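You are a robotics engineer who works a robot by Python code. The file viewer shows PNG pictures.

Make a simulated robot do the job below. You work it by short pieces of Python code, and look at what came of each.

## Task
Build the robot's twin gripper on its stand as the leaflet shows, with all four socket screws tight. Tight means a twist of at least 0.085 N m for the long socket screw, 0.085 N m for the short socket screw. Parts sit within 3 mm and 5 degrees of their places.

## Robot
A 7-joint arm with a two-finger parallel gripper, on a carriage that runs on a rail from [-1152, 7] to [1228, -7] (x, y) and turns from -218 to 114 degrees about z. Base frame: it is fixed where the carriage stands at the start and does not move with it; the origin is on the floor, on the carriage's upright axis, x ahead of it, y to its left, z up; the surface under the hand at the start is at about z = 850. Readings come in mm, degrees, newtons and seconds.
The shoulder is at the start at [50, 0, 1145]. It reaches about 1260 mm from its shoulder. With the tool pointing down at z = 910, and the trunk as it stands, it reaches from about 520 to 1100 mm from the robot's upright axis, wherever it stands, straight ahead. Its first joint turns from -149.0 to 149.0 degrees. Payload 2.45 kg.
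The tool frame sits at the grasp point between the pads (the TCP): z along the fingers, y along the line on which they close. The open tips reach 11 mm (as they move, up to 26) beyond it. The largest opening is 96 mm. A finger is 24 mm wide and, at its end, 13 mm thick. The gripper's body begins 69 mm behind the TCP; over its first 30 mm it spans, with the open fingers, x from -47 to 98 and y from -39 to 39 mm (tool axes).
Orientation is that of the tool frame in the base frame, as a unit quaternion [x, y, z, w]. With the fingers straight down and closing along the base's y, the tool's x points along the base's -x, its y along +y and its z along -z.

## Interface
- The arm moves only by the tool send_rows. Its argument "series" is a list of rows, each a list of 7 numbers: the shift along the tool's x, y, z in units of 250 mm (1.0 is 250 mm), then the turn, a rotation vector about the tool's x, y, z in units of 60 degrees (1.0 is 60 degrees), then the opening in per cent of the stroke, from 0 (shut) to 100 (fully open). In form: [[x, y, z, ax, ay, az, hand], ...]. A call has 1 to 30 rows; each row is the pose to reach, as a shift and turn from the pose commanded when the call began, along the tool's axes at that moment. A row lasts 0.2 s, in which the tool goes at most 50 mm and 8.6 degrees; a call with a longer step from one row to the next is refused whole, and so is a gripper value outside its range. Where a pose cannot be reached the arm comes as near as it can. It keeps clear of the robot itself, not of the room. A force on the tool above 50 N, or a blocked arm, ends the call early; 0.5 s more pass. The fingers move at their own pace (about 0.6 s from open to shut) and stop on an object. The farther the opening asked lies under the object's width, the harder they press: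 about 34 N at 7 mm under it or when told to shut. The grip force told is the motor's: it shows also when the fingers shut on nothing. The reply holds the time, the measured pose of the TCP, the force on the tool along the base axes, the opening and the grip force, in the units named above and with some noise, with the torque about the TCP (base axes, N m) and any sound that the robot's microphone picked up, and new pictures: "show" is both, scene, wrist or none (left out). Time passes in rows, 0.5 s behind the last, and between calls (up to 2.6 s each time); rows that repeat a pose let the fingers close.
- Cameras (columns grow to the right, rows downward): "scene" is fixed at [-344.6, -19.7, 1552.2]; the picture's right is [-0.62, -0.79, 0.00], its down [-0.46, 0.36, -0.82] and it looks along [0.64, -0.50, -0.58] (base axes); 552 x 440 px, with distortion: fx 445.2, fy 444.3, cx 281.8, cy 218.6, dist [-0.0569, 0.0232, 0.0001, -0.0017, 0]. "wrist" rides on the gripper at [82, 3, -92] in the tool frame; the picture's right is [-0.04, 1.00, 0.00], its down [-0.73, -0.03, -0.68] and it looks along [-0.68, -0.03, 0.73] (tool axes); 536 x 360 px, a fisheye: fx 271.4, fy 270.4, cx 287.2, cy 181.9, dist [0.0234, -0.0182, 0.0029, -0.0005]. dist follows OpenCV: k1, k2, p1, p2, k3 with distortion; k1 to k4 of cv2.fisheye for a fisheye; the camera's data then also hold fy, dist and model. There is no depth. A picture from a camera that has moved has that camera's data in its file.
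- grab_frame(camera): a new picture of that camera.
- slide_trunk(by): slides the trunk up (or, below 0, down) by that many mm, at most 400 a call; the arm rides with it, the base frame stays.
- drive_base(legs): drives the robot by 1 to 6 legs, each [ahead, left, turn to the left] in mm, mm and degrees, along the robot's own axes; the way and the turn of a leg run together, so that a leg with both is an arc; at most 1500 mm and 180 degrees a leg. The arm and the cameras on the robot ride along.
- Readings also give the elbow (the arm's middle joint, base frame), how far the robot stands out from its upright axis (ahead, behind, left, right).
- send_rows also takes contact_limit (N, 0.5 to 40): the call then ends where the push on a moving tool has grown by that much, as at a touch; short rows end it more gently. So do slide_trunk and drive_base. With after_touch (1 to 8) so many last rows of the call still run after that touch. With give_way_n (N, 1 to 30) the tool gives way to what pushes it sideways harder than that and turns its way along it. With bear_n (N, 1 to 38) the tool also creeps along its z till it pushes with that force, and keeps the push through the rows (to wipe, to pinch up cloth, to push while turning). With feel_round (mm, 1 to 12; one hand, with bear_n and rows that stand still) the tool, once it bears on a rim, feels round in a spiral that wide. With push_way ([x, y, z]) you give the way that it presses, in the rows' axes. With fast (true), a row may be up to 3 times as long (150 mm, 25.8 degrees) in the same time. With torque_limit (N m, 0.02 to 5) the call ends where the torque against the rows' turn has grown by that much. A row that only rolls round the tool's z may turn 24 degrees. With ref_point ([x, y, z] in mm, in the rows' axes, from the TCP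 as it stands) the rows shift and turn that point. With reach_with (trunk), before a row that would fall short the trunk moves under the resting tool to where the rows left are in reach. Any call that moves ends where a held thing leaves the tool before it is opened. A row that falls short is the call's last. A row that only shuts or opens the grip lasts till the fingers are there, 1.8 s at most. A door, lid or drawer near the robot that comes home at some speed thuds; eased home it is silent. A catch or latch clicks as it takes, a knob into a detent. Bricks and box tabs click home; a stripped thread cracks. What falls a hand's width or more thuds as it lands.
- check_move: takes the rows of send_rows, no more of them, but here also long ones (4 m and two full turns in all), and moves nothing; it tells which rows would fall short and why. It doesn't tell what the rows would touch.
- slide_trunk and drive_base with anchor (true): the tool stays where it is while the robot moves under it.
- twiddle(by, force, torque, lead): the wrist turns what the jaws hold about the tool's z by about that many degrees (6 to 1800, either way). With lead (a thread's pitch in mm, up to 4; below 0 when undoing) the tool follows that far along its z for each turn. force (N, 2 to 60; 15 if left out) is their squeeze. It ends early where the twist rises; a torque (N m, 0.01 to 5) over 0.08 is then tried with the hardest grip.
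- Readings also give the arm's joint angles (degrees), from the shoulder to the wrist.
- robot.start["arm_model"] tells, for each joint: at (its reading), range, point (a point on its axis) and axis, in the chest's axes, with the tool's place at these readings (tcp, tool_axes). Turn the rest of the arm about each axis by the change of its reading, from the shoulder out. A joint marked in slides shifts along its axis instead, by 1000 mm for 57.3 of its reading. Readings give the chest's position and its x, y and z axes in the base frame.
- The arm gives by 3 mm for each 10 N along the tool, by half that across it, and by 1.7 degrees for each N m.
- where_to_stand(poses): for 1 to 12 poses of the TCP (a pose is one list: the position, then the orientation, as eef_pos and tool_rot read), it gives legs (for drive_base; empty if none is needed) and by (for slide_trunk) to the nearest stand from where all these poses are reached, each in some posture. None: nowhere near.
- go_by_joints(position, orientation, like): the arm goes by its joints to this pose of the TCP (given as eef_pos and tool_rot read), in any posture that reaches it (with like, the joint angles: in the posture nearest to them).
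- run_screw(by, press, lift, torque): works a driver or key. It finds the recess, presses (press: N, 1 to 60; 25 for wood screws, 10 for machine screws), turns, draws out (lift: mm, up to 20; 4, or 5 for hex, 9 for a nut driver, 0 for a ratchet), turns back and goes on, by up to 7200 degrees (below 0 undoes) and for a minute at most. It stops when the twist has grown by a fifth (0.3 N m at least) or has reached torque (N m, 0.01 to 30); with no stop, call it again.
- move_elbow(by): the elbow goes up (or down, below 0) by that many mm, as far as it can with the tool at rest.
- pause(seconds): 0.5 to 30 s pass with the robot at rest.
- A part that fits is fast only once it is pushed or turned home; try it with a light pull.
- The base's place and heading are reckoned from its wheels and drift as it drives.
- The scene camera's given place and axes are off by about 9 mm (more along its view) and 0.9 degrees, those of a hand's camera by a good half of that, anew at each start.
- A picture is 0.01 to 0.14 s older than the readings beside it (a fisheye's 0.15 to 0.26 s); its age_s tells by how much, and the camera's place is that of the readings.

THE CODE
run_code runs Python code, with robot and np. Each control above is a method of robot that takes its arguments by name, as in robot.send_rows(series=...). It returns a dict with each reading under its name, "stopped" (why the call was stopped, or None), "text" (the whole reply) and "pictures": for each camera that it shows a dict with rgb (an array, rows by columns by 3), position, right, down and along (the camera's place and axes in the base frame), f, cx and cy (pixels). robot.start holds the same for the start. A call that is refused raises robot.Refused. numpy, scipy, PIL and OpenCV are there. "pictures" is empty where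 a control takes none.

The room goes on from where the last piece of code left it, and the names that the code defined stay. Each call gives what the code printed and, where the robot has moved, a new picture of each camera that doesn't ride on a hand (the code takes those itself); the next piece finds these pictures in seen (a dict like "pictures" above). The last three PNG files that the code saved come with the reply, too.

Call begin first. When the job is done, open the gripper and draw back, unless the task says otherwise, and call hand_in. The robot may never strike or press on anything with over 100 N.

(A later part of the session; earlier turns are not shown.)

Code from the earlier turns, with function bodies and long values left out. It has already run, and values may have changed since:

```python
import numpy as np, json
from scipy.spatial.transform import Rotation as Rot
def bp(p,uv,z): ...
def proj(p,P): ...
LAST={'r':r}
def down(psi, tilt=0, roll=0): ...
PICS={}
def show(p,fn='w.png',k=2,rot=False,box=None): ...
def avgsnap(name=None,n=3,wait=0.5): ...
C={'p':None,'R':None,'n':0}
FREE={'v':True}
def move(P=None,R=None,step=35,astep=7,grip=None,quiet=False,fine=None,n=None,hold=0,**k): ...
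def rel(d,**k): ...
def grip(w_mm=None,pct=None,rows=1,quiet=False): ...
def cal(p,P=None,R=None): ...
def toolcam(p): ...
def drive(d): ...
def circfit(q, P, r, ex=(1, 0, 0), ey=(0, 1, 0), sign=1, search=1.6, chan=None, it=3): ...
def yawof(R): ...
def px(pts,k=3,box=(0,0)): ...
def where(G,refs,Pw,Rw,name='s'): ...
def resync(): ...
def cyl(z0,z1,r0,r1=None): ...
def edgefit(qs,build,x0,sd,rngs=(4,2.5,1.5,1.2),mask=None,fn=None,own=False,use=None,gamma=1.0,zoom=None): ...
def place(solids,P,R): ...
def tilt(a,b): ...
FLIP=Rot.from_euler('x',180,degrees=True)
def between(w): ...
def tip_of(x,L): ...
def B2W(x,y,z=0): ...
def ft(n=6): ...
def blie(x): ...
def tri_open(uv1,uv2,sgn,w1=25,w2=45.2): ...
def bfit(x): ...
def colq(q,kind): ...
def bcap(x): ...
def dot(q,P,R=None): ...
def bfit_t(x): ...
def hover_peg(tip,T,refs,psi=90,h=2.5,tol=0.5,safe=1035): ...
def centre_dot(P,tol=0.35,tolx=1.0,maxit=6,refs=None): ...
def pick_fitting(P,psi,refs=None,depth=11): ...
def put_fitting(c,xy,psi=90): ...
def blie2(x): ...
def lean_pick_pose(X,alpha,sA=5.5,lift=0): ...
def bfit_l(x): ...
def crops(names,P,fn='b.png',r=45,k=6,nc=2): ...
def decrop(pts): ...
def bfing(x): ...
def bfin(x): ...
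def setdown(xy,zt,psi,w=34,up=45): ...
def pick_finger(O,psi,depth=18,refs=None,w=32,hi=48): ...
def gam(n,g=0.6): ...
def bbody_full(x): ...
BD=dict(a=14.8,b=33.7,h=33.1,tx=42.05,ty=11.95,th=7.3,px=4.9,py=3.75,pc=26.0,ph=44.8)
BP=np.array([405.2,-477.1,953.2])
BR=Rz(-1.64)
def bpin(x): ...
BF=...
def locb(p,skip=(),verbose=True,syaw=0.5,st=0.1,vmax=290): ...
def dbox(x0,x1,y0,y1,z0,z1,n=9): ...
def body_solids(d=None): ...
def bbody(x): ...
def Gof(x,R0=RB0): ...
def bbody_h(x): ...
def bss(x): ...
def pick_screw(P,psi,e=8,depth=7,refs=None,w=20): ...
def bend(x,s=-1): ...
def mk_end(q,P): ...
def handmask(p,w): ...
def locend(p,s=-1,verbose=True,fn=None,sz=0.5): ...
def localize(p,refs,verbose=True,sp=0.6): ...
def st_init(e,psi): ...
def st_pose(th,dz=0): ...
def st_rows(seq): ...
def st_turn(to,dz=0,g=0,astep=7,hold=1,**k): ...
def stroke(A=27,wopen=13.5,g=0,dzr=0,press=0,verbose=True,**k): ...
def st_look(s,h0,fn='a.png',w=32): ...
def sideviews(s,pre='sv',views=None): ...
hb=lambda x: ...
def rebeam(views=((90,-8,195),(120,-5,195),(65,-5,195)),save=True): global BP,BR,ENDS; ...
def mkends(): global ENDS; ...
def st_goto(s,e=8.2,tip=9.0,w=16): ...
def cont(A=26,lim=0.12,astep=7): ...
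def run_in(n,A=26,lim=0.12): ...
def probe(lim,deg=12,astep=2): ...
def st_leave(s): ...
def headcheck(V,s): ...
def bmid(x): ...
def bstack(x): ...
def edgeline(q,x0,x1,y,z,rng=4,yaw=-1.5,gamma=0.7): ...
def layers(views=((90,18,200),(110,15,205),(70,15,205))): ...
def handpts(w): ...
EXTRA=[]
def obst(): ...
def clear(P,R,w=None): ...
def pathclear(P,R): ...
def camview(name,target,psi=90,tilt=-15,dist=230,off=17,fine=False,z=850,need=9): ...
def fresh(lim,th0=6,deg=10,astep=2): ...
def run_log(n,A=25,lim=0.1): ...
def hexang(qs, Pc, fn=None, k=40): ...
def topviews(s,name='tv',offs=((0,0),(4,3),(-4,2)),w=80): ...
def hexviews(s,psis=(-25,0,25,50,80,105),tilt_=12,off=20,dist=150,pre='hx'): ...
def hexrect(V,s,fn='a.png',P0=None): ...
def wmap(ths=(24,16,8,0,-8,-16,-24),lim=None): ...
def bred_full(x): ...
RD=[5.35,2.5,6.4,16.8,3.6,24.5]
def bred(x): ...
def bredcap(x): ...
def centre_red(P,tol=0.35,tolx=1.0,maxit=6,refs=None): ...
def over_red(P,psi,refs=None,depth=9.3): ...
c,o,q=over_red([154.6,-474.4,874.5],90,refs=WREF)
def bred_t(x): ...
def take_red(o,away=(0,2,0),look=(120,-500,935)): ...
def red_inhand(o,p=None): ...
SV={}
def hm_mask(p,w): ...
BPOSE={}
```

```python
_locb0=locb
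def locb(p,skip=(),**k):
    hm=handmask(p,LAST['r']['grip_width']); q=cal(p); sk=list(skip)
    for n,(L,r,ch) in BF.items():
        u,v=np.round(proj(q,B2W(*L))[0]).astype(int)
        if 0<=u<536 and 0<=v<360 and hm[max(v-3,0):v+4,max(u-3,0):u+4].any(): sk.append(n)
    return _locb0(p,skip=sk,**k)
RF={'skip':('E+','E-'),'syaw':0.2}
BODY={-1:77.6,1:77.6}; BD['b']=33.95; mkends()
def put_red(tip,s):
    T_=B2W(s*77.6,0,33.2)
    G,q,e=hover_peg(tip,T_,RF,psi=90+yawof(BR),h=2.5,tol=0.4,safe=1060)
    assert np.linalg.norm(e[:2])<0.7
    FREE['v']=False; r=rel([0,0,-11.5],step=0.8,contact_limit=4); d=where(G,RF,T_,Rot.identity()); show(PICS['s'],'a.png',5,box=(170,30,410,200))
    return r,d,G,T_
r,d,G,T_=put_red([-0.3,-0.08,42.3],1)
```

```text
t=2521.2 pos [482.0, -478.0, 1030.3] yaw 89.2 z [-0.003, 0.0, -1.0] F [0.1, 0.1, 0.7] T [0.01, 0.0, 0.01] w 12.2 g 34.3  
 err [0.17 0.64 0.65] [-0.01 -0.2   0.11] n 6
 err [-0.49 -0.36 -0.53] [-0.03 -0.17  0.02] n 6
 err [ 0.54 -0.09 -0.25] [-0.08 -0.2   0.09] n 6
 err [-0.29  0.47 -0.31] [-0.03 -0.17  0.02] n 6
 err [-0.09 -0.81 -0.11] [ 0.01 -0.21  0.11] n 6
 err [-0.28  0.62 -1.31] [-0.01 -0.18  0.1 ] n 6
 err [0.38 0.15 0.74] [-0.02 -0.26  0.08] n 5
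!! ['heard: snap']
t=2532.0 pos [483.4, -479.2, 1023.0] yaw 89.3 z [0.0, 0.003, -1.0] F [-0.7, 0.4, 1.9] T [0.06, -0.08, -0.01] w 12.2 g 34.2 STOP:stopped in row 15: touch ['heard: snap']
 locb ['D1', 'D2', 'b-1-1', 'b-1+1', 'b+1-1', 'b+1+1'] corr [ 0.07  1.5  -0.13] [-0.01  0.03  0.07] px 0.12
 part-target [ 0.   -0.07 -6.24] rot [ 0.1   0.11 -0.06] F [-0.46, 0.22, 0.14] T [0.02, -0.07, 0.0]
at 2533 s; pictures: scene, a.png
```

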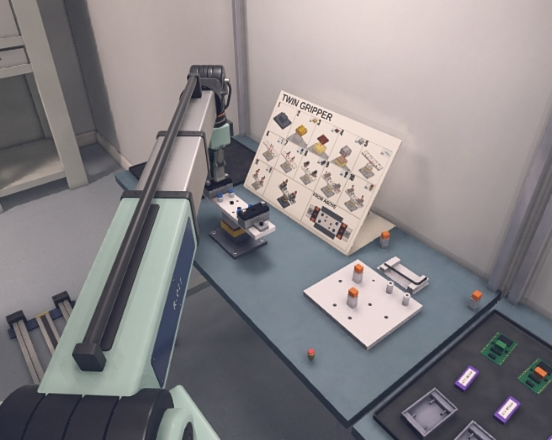

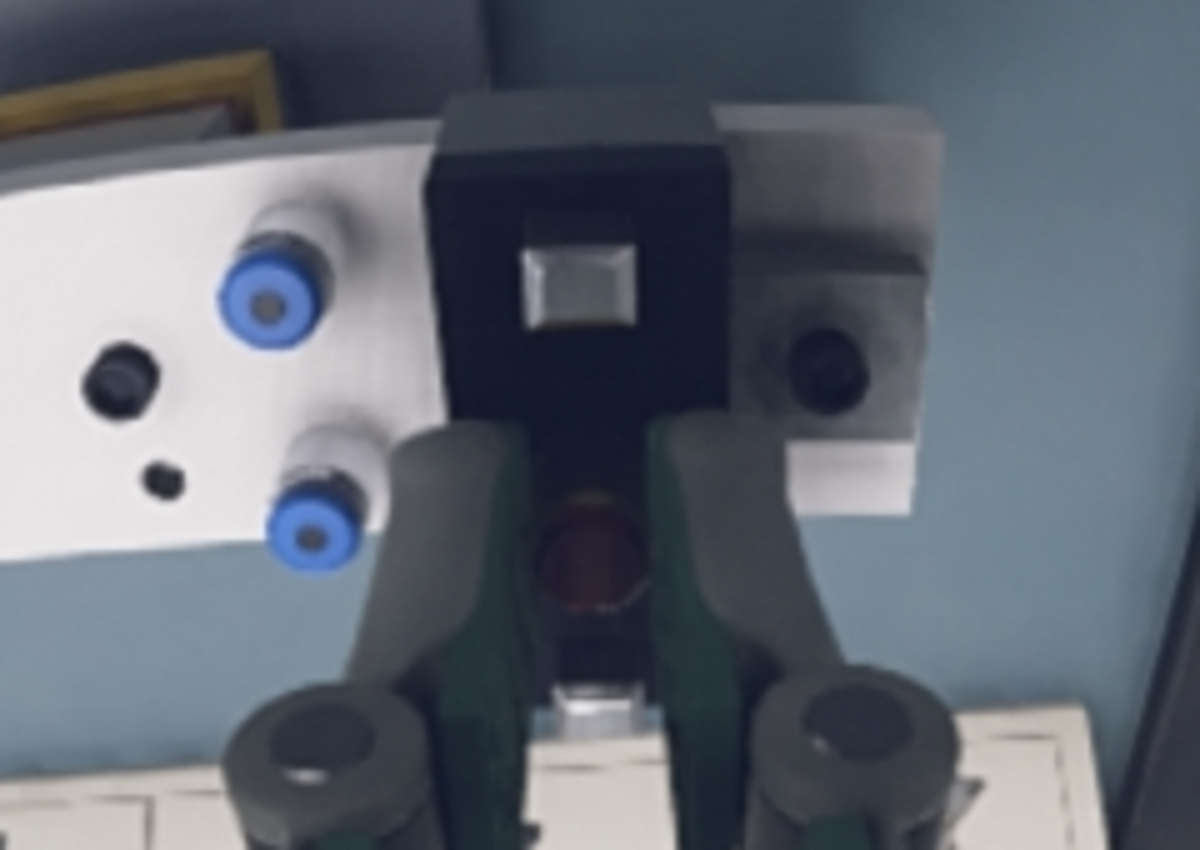

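```python
def finish_red(s,G,T_):
    FREE['v']=False
    for i in range(3):
        r=rel([0,0,-0.6],step=0.3,quiet=True,contact_limit=5); F,T=ft(2); print(r['eef_pos'],F)
        if F[2]>2.0 or r['stopped']: break
    where(G,RF,T_,Rot.identity()); rel([0,0,0.6],step=0.6,quiet=True)
    grip(17,quiet=True); grip(28,quiet=True); rel([0,0,30],step=4,contact_limit=4,quiet=True); FREE['v']=True
    EXTRA.append(((s*77.6,0,42),(6.5,6.5,9)))
    grip(70,quiet=True)
    V=[camview('rv%d'%i,B2W(s*77.6,0,42),psi=ps,tilt=ti,dist=di,off=14) for i,(ps,ti,di) in enumerate([(90+s*60,15,175),(90+s*20,25,180),(90-s*40,25,180)])]
    qs=[locb(p,skip=('E+','E-'),verbose=False) for p in V]
    x=edgefit(qs,lambda x:bred(x)[:2],B2W(s*77.6,0,50.3),[1,1,2],rngs=(3,2,1.2),gamma=0.7,fn='a.png'); print('red top',BR.inv().apply(x-BP))
finish_red(1,G,T_)
```

```text
[483.4, -479.3, 1023.0] [1.25 1.52 2.46]
 locb ['D1', 'D2', 'b-1-1', 'b-1+1', 'b+1-1', 'b+1+1'] corr [ 0.01  1.58 -0.05] [-0.01  0.05  0.15] px 0.07
 part-target [-0.01 -0.09 -6.21] rot [0.12 0.02 0.02] F [0.9, 1.84, 2.21] T [0.02, -0.07, -0.02]
rv0 [ 465.9 -471.1 1050.4] dist 175
rv1 [ 468.9 -449.7 1052.7] dist 180
rv2 [ 503.1 -451.4 1054.1] dist 180
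red top [77.42  0.07 51.86]
at 2548 s; pictures: scene, a.png
```

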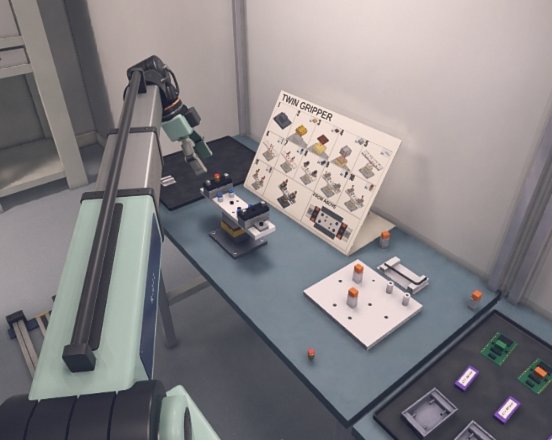

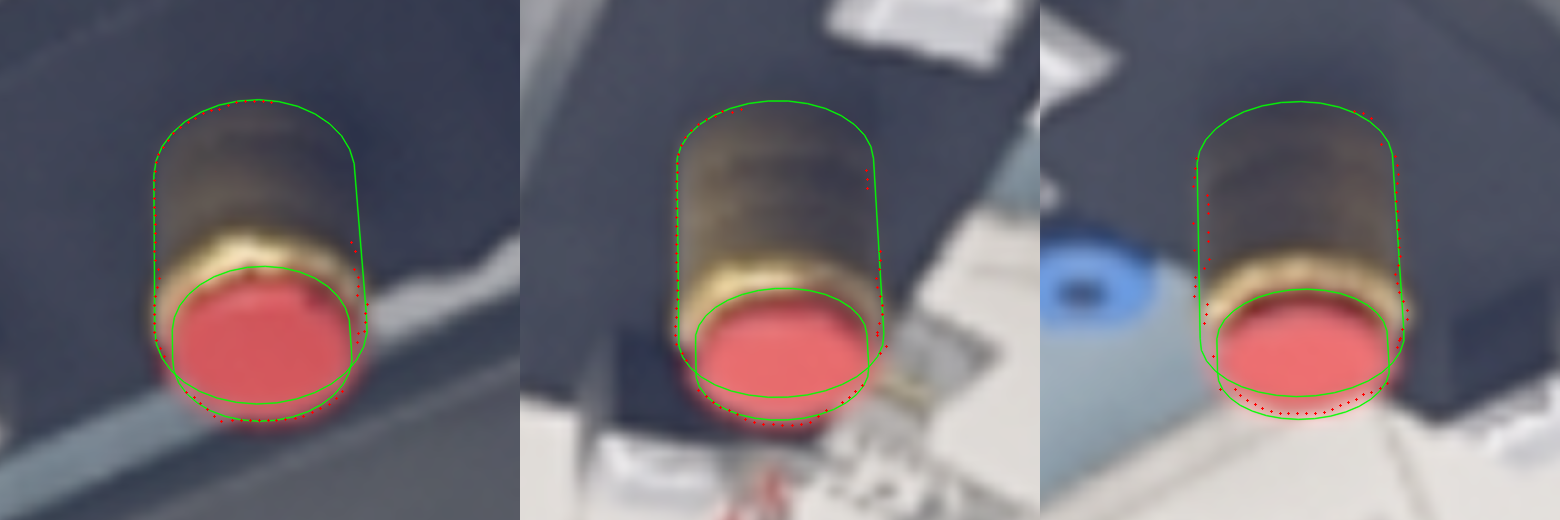

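```python
VL=[camview('lo0',B2W(77.6,0,36),psi=45,tilt=52,dist=180,off=14),camview('lo1',B2W(77.6,0,36),psi=55,tilt=59,dist=180,off=14),camview('lo2',B2W(77.6,0,36),psi=125,tilt=56,dist=185,off=14)]
crops([gam('lo%d'%i,0.65) for i in range(3)],B2W(77.6,0,38),r=45,k=7)
```

```text
lo0 [ 520.2 -438.9 1025. ] dist 180
lo1 [ 514.2 -426.8 1019.3] dist 180
lo2 [ 444.4 -428.6 1022.3] dist 185
at 2555 s; pictures: scene, b.png
```

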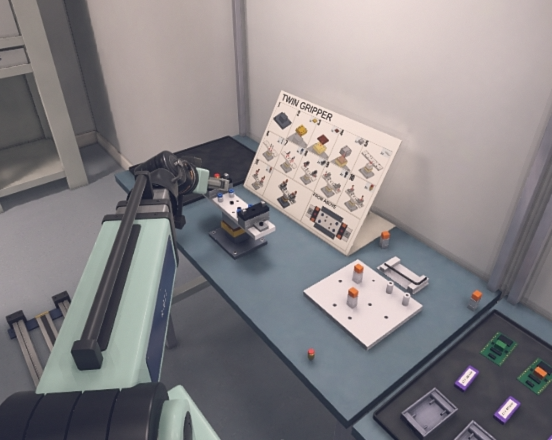

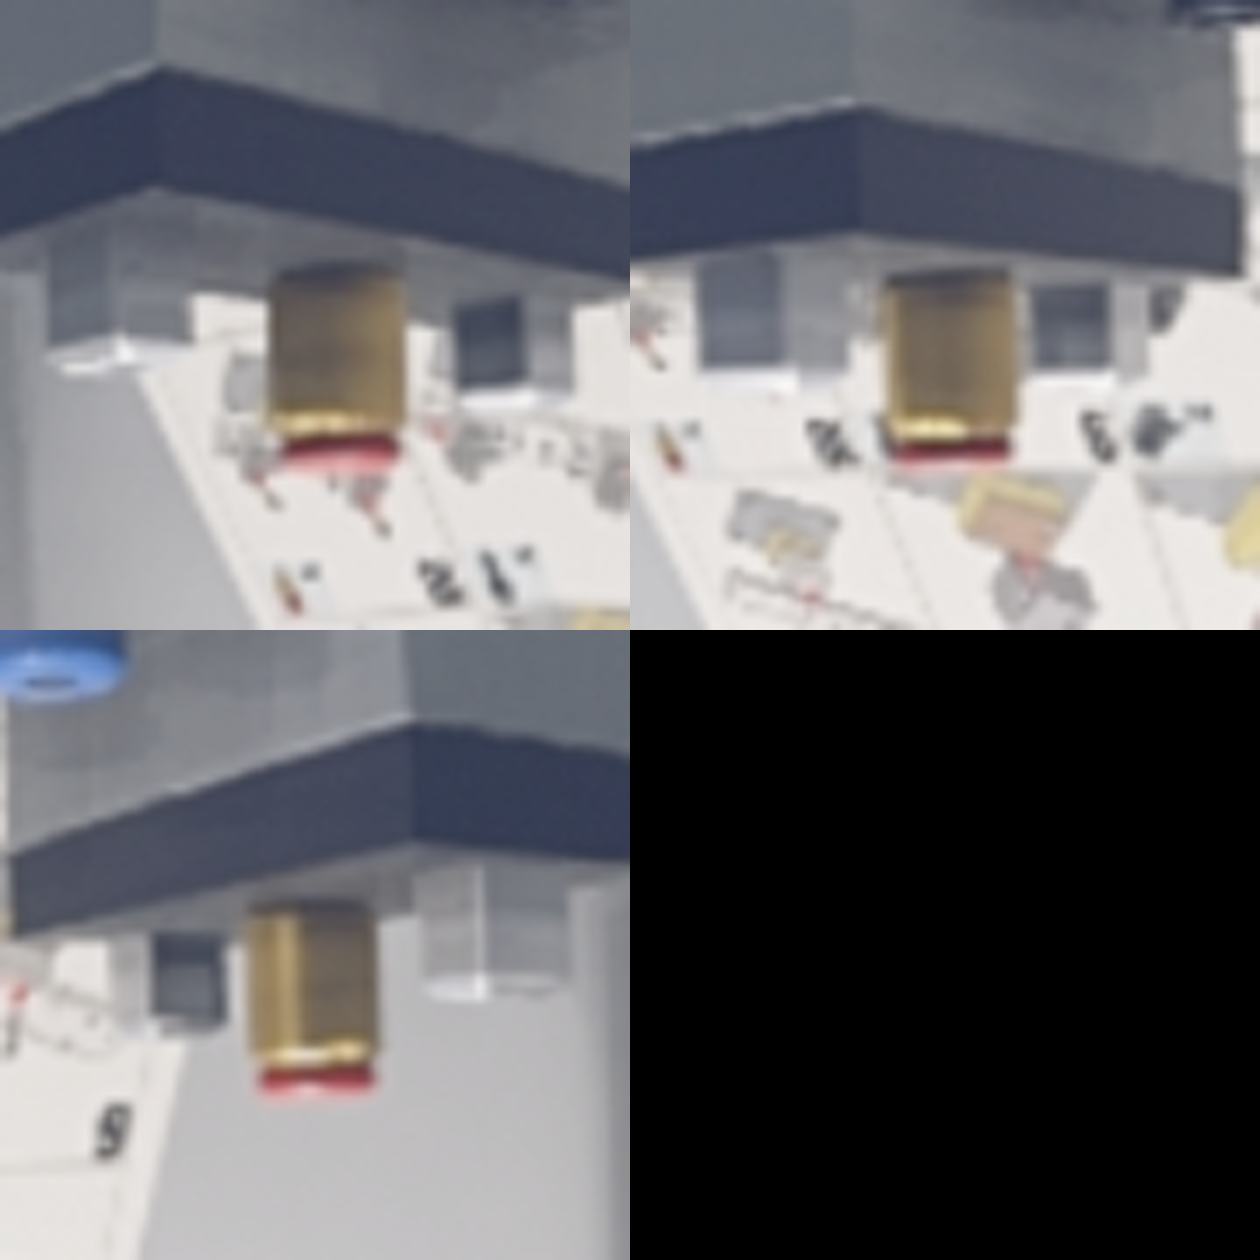

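```python
RD[3]=18.3
rel([-10,20,50],step=15,quiet=True); print(pathclear([400,-440,1090],down(90))); move([400,-440,1090],down(90),quiet=True); move([260,-440,1090],quiet=True,grip=100*50/96)
r=drive(-230)
move([25,-385,1010],quiet=True)
p=camview('rf0',(25,-385,864),psi=90,tilt=10,dist=200,off=12); show(p,'b.png',3)
```

```text
67.33185483535331
t=2561.9 pos [35.2, -438.8, 1089.4] yaw 90.2 z [0.0, 0.0, -1.0] F [1.1, 0.5, -0.2] T [0.0, 0.0, 0.0] w 49.6 g 0.1  
[-364.2, 1.3, 0.8] [-367.3, 1.4, 1154.7]
!! ['out of reach, approached as far as the arm can: row 3 (row 3: joint 3, 4 at its end (1 is at the shoulder); short by 5.0 mm and 1.0 degrees)']
rf0 [  23.7 -352.2  943.8] dist 200
at 2565 s; pictures: scene, b.png
```

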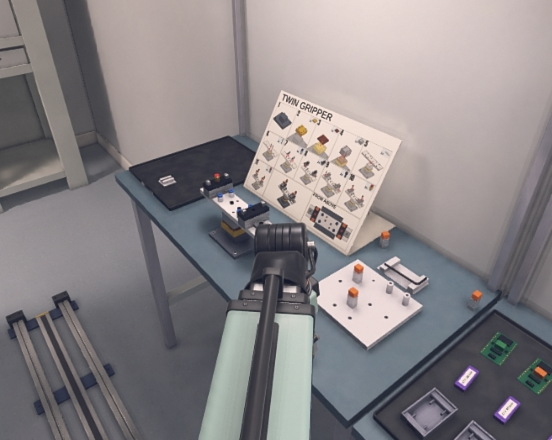

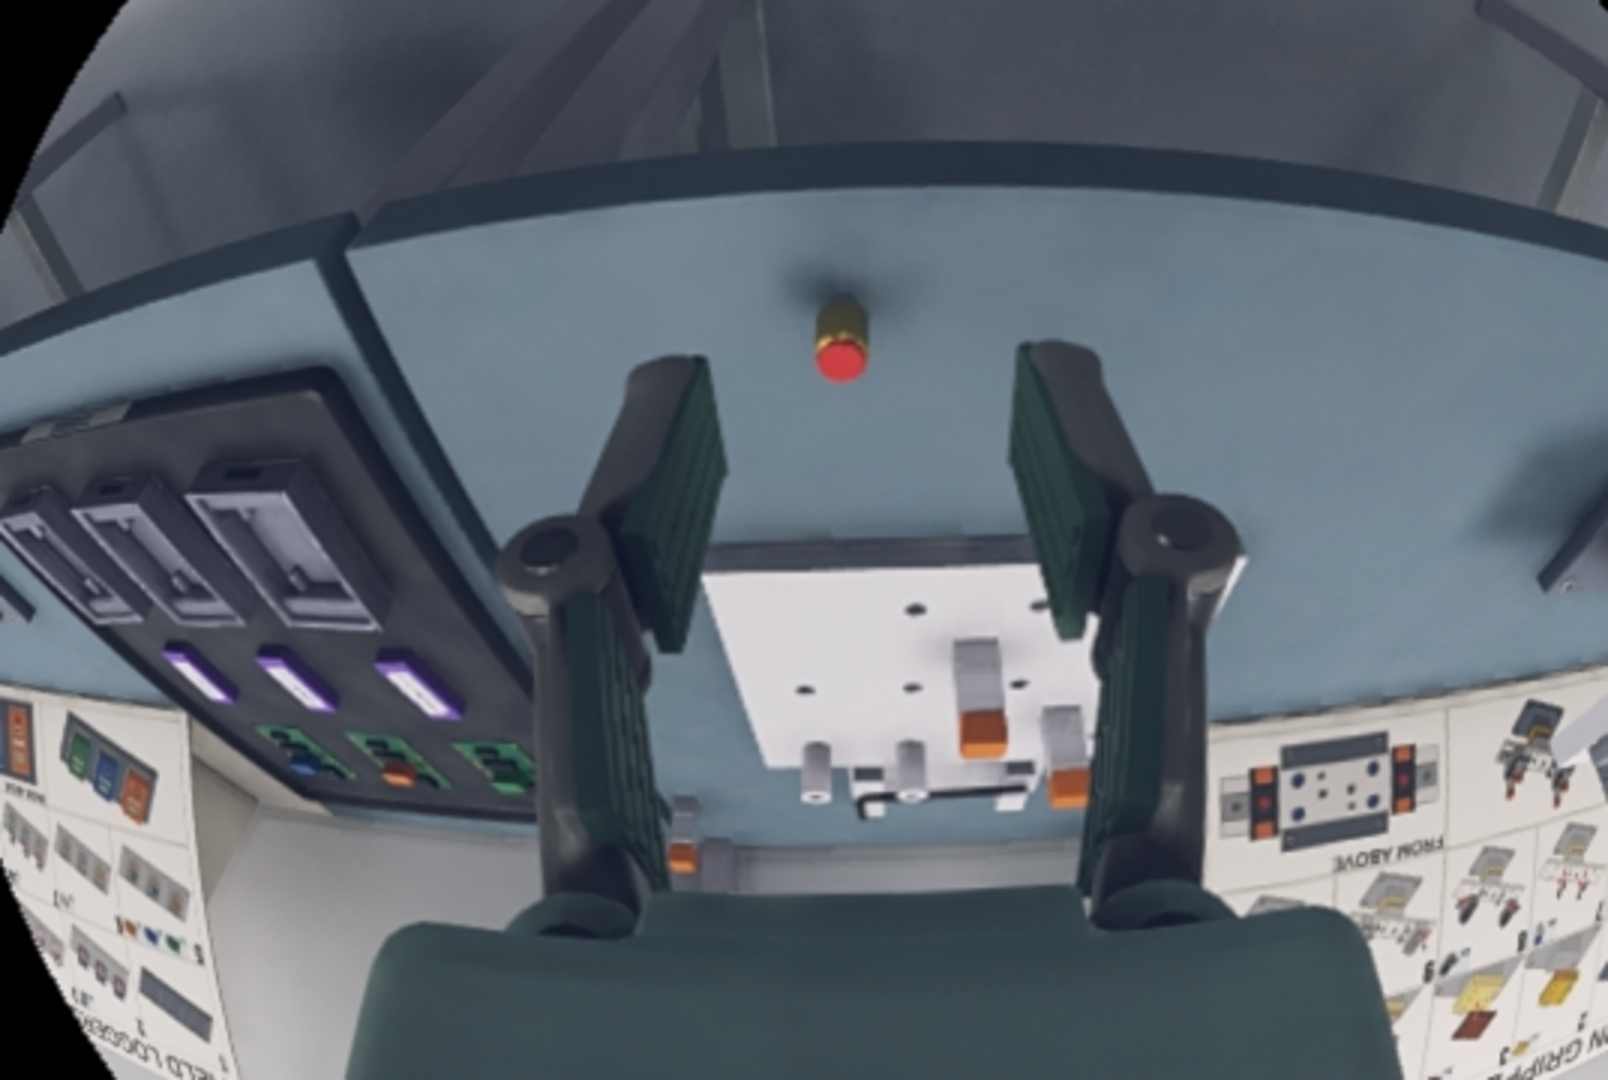

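```python
resync(); q=cal(PICS['rf0']); P=bp(q,px([(841,360)],3),874.5)[0]; print(P)
V=[camview('rf1',P-[0,0,10],psi=40,tilt=10,dist=175,off=12),camview('rf2',P-[0,0,10],psi=90,tilt=0,dist=175,off=12)]
qs=[cal(p) for p in V+[PICS['rf0']]]
x=edgefit(qs,lambda x:bred(x)[:2],P,[3,3,0.5],rngs=(4,2,1.2),gamma=0.7,fn='c.png'); print(x)
c,o,q=over_red([x[0],x[1],874.5],90)
show(PICS['g'],'b.png',5,box=(170,30,410,200))
```

```text
[  18.68 -381.77  874.5 ]
rf1 [  31.  -368.3  920. ] dist 175
rf2 [  14.8 -375.3  923.7] dist 175
[  18.27 -382.73  874.75]
 cap [  19.02 -382.43  874.5 ] diff [-0.07  0.03] in tool [-0.34 -0.   33.41]
t=2576.6 pos [18.8, -381.5, 891.2] yaw 89.8 z [-0.001, -0.001, -1.0] F [0.1, 0.7, 0.4] T [0.0, 0.0, -0.04] w 25.8 g 0.0  
 cap [  18.8  -382.53  874.5 ] diff [-0.22  0.12] in tool [-0.6  -0.39 16.1 ]
 cap [  18.47 -382.62  874.5 ] diff [0.04 0.1 ] in tool [-0.1   0.26 16.58]
at 2578 s; pictures: scene, c.png, a.png, b.png
```

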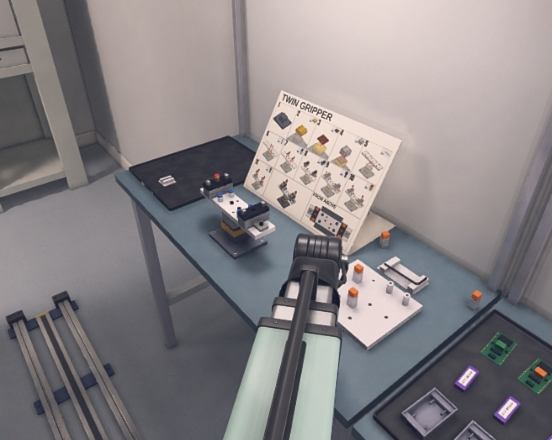

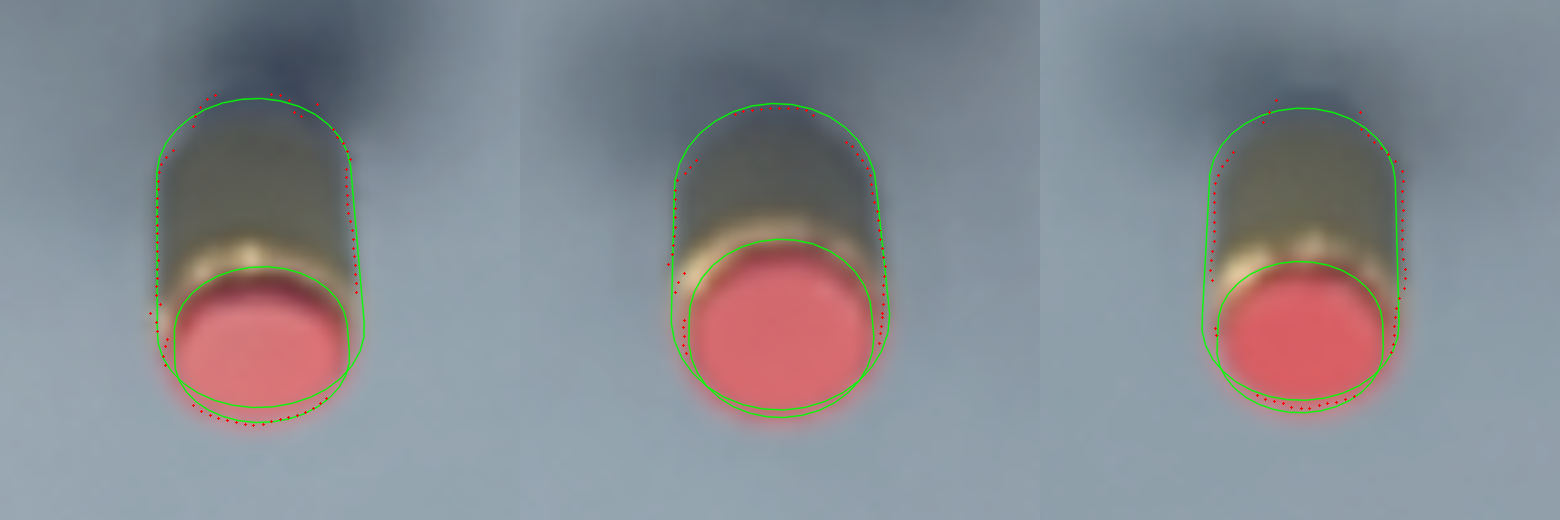

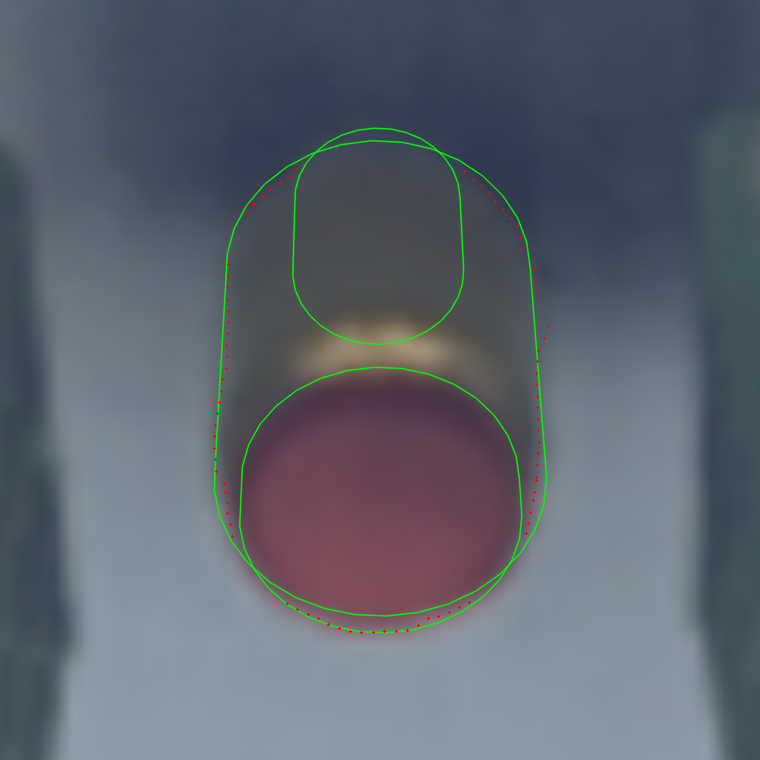

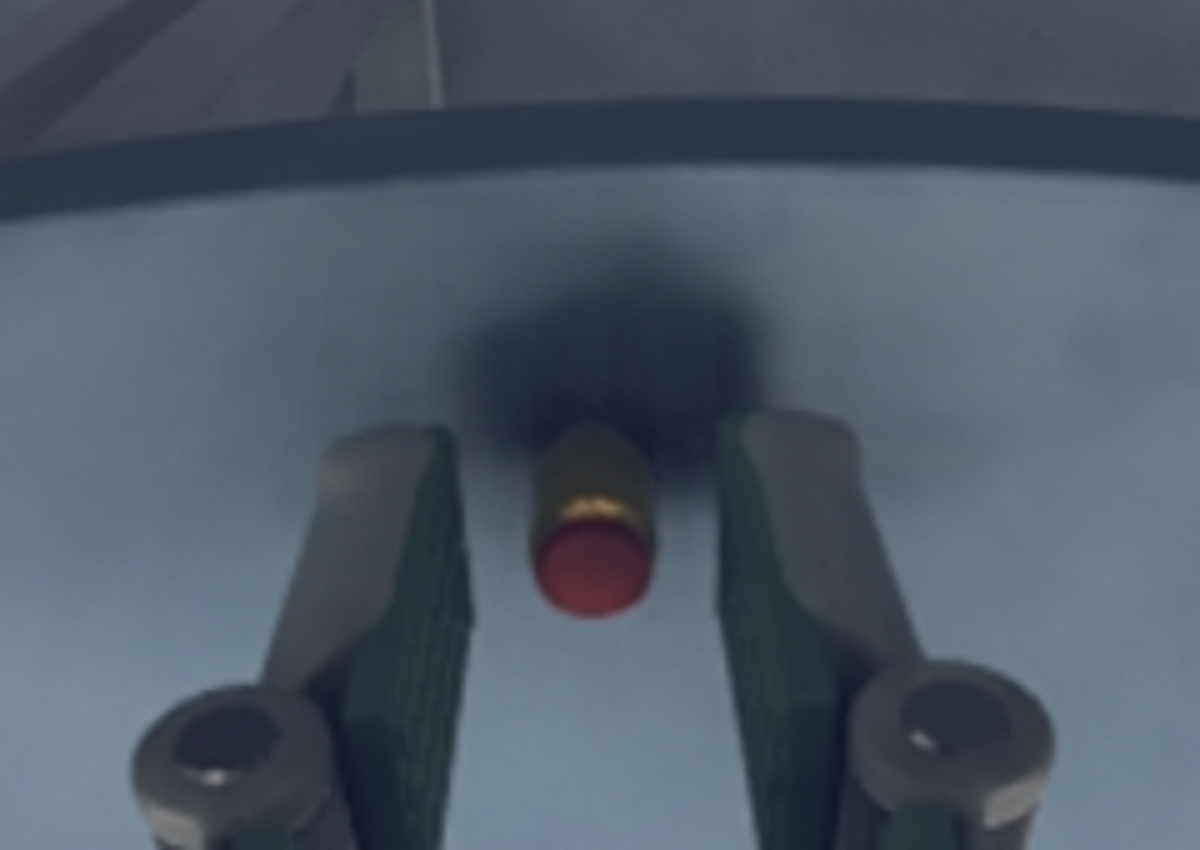

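```python
RD[3]=16.8
grip(17.5,quiet=True); grip(pct=0,rows=2)
FREE['v']=False; rel([0,0,16],step=3,contact_limit=5); FREE['v']=True
move([*C['p'][:2],975],step=15,quiet=True); move([132,-520,975],quiet=True); move([132,-530,925],step=10,quiet=True)
p=avgsnap('h',n=4); show(p,'b.png',5,box=(170,30,410,200)); xr=red_inhand(o)
```

```text
t=2579.8 pos [17.3, -382.2, 891.3] yaw 89.8 z [-0.001, -0.001, -1.0] F [0.33, 0.22, -0.08] T [0.05, 0.03, 0.03] w 13.0 g 34.0  
t=2581.6 pos [17.0, -382.3, 906.8] yaw 89.8 z [-0.001, -0.001, -1.0] F [-0.9, 0.0, -0.6] T [0.05, 0.0, 0.02] w 13.0 g 34.7  
[ 0.12 -0.1  16.61 -0.21 -1.71] [-0.61 -0.01 41.1 ]
at 2588 s; pictures: scene, b.png, a.png
```

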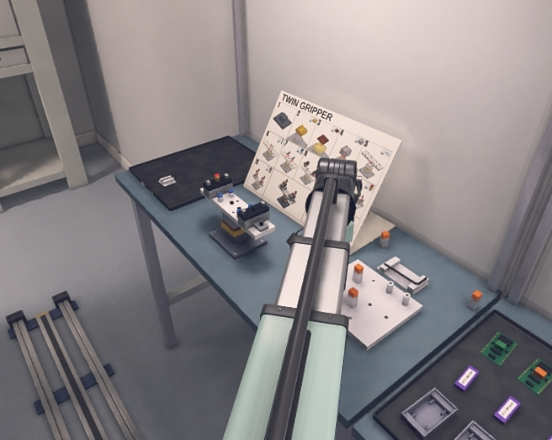

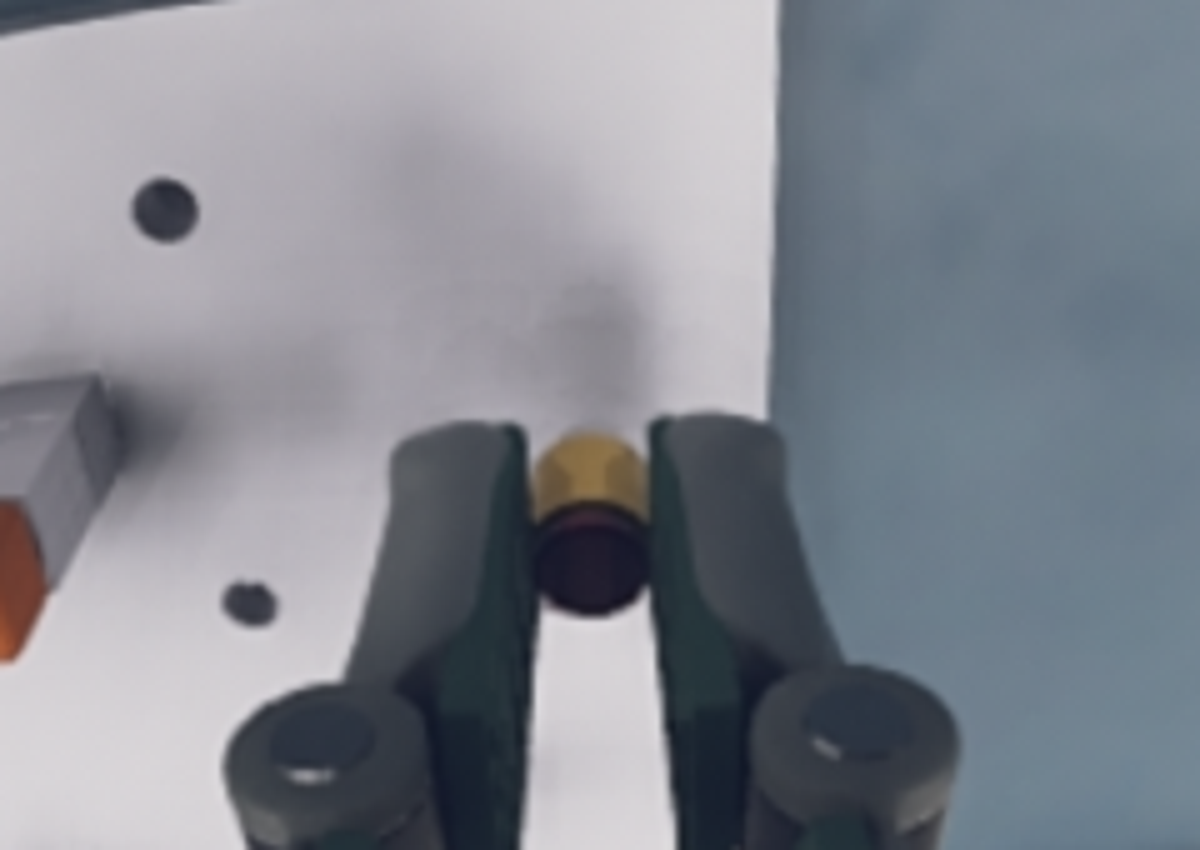

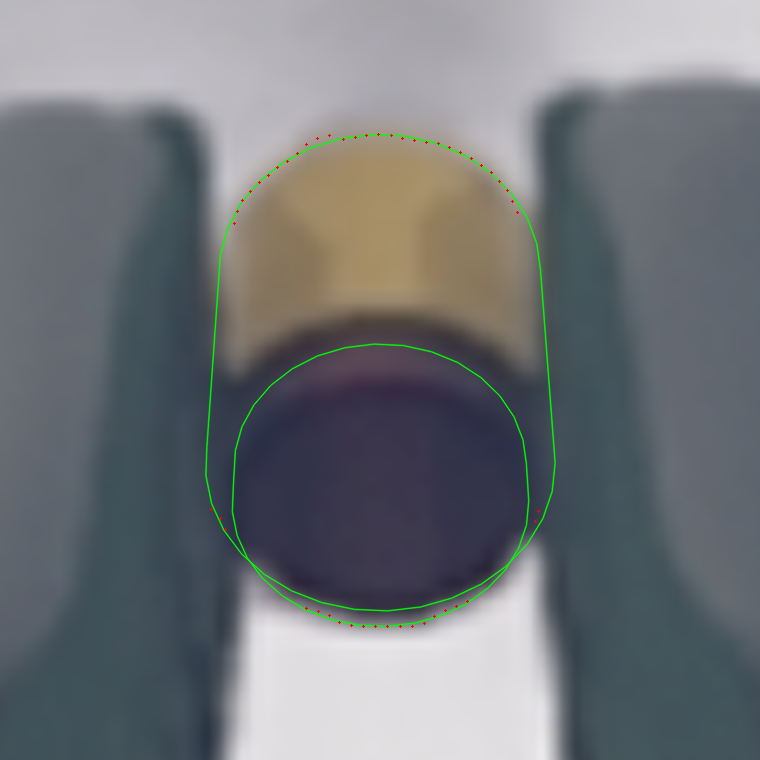

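```python
move([*C['p'][:2],1085],quiet=True); move([150,-480,1085],quiet=True); r=drive(180)
r,d,G,T_=put_red([-0.3,-0.05,41.1],-1)
```

```text
t=2591.8 pos [336.1, -480.7, 1086.0] yaw 90.0 z [-0.001, -0.001, -1.0] F [-0.3, -0.7, 0.8] T [-0.02, 0.02, -0.02] w 13.0 g 33.7  
[-187.2, 1.5, 0.7] [-182.9, 1.3, 1153.8]
t=2596.5 pos [327.6, -476.2, 1028.2] yaw 89.5 z [-0.001, -0.001, -1.0] F [-0.7, -0.2, -0.8] T [-0.01, 0.02, -0.02] w 13.0 g 33.6  
 err [0.14 0.05 1.18] [ 0.07 -0.08 -0.16] n 6
 err [0.18 0.01 0.18] [ 0.03 -0.08 -0.15] n 6
t=2601.0 pos [327.9, -476.9, 1021.2] yaw 89.5 z [-0.001, -0.001, -1.0] F [-0.4, -0.1, 1.9] T [0.0, -0.02, 0.01] w 13.0 g 33.4  
 locb ['D1', 'D2', 'b-1-1', 'b-1+1', 'b+1-1', 'b+1+1'] corr [ 0.65  0.45 -0.59] [-0.02  0.01  0.08] px 0.08
 part-target [ 0.31 -0.54 -7.04] rot [-0.1   0.07  0.15] F [0.5, -0.08, 2.46] T [-0.02, -0.01, -0.01]
at 2602 s; pictures: scene, a.png
```

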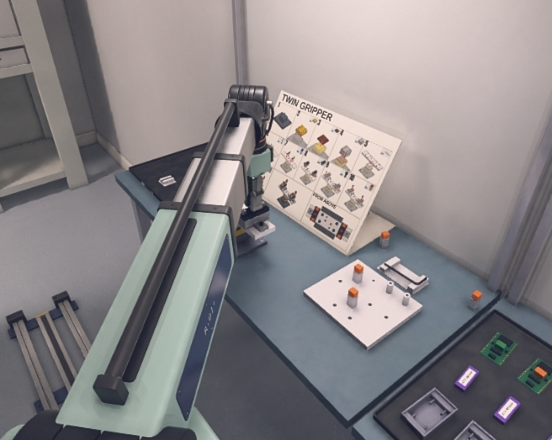

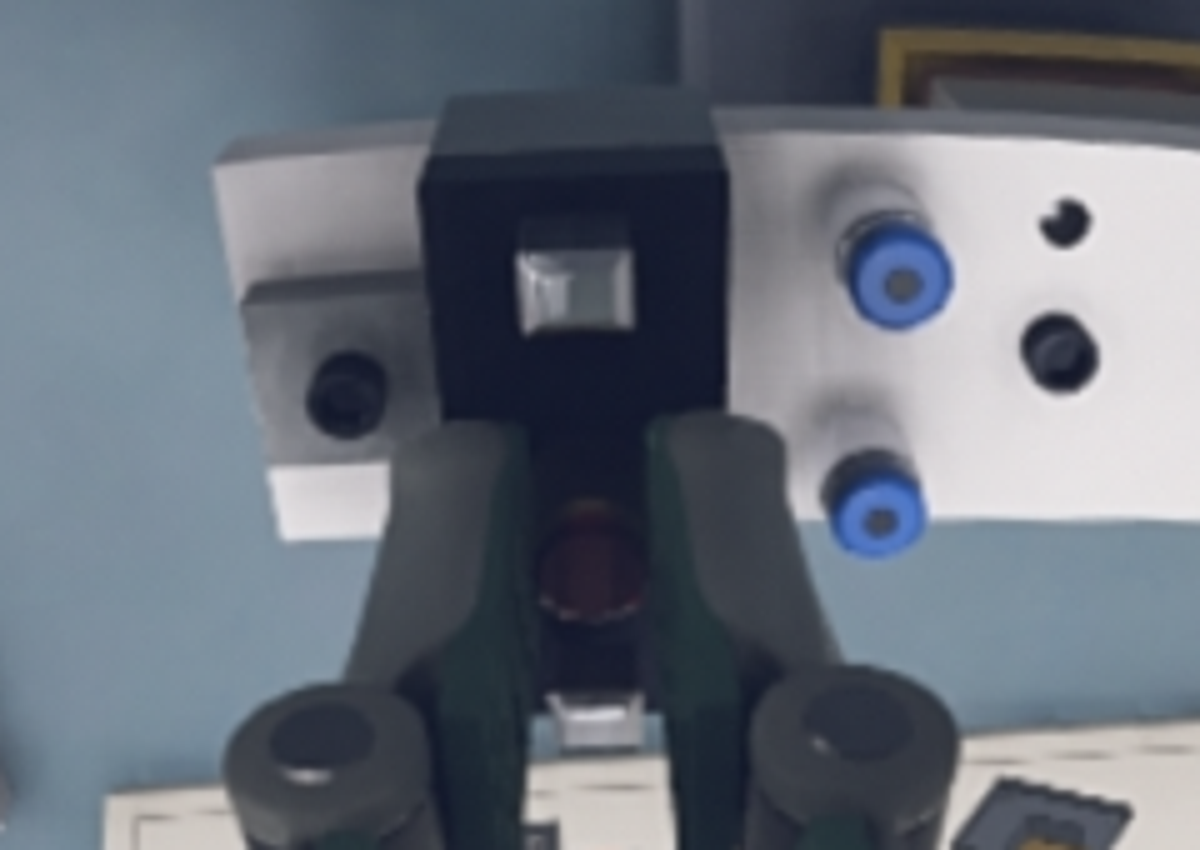

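```python
FREE['v']=False
for i in range(5):
    r=rel([0,0.15,-0.5],step=0.25,quiet=True); h='heard' in r['text']; F,T=ft(2); print(r['eef_pos'],F,h,'heard' in LAST['r']['text'])
    if h or F[2]>5.0: break
where(G,RF,T_,Rot.identity())
```

```text
[327.4, -476.7, 1021.2] [-0.73  0.03  4.69] False False
[328.1, -476.1, 1021.1] [-0.51 -0.37  7.  ] False False
 locb ['D1', 'D2', 'b-1-1', 'b-1+1', 'b+1-1', 'b+1+1'] corr [-0.23 -0.43 -0.9 ] [0.01 0.09 0.26] px 0.11
 part-target [-0.05 -0.58 -7.48] rot [-0.12  0.01  0.22] F [-0.36, 0.11, 7.16] T [0.03, -0.07, -0.01]
at 2606 s; pictures: scene
```

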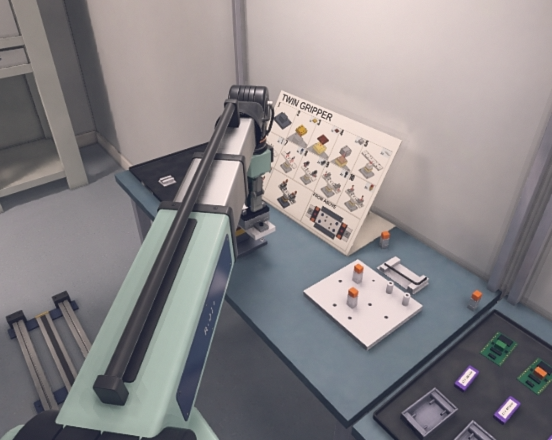

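```python
for i in range(9):
    r=rel([0,0,0.6],step=0.3,quiet=True); F,T=ft(2); print(r['eef_pos'],F)
    if F[2]<-1.8: break
where(G,RF,T_,Rot.identity())
```

```text
[327.8, -476.0, 1020.9] [-0.01  0.08  5.5 ]
[328.0, -476.1, 1021.0] [-0.49  1.09  3.06]
[328.3, -476.2, 1021.2] [-0.83  1.18  2.91]
[328.3, -476.2, 1021.2] [ 0.19 -0.42  2.59]
[328.3, -476.2, 1021.2] [ 0.12  0.13 -0.25]
[328.4, -476.2, 1021.3] [ 0.16  0.23 -2.95]
 locb ['D1', 'D2', 'b-1-1', 'b-1+1', 'b+1-1', 'b+1+1'] corr [-0.09 -0.1   0.34] [-0.02 -0.05 -0.05] px 0.12
 part-target [-0.09 -0.34 -6.89] rot [-0.06  0.06  0.04] F [0.6, 0.44, -2.45] T [0.01, 0.01, 0.04]
at 2617 s; pictures: scene
```

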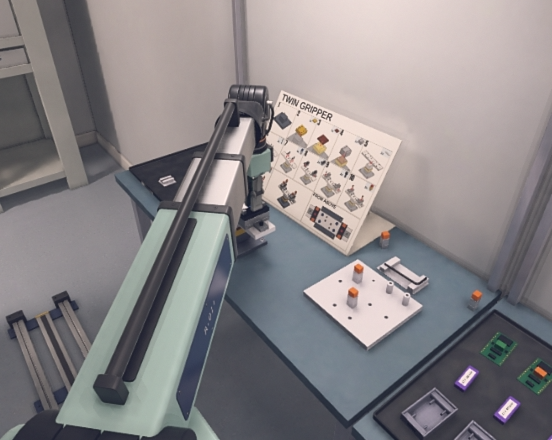

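```python
rel([0,0,-0.7],step=0.35,quiet=True); print(ft(2))
grip(17,quiet=True); grip(28,quiet=True); rel([0,0,30],step=4,contact_limit=4,quiet=True); FREE['v']=True
EXTRA[:]=[((s*77.6,0,43),(6.5,6.5,9.5)) for s in(-1,1)]
grip(70,quiet=True); s=-1
V=[camview('rv%d'%i,B2W(s*77.6,0,42),psi=ps,tilt=ti,dist=di,off=14) for i,(ps,ti,di) in enumerate([(90+s*60,15,175),(90+s*20,25,180),(90-s*40,25,180)])]
qs=[locb(p,skip=('E+','E-'),verbose=False) for p in V]
x=edgefit(qs,lambda x:bred(x)[:2],B2W(s*77.6,0,51.3),[1,1,2],rngs=(3,2,1.2),gamma=0.7,fn='a.png'); print('red top',BR.inv().apply(x-BP))
rebeam(views=((90,-8,205),(120,-5,205),(65,-5,205)))
# leaflet top view, rectified
show(PICS['leaf_300_58'],'b.png',3)
```

```text
(array([ 1.73, -0.95, -0.28]), array([-0.04, -0.05, -0.01]))
rv0 [ 342.3 -465.3 1052.7] dist 175
rv1 [ 336.1 -446.2 1052.5] dist 180
rv2 [ 306.3 -454.  1052.6] dist 180
red top [-77.56   0.24  51.46]
bm0 [ 400.9 -472.6 1053.3] dist 205
 n 2 3 [ 405.57 -477.53  952.94] yaw -0.86 tilt [0.04 0.01]
bm1 [ 396.8 -470.5 1054.4] dist 205
 n 2 3 [ 405.56 -477.7   953.44] yaw -0.77 tilt [ 0.04 -0.01]
bm2 [ 407.3 -466.8 1051.3] dist 205
 n 2 2 [ 405.75 -477.68  952.66] yaw -0.94 tilt [-0.02 -0.02]
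beam [ 405.63 -477.63  953.2 ] -0.8572133862842014
at 2638 s; pictures: scene, a.png, b.png
```

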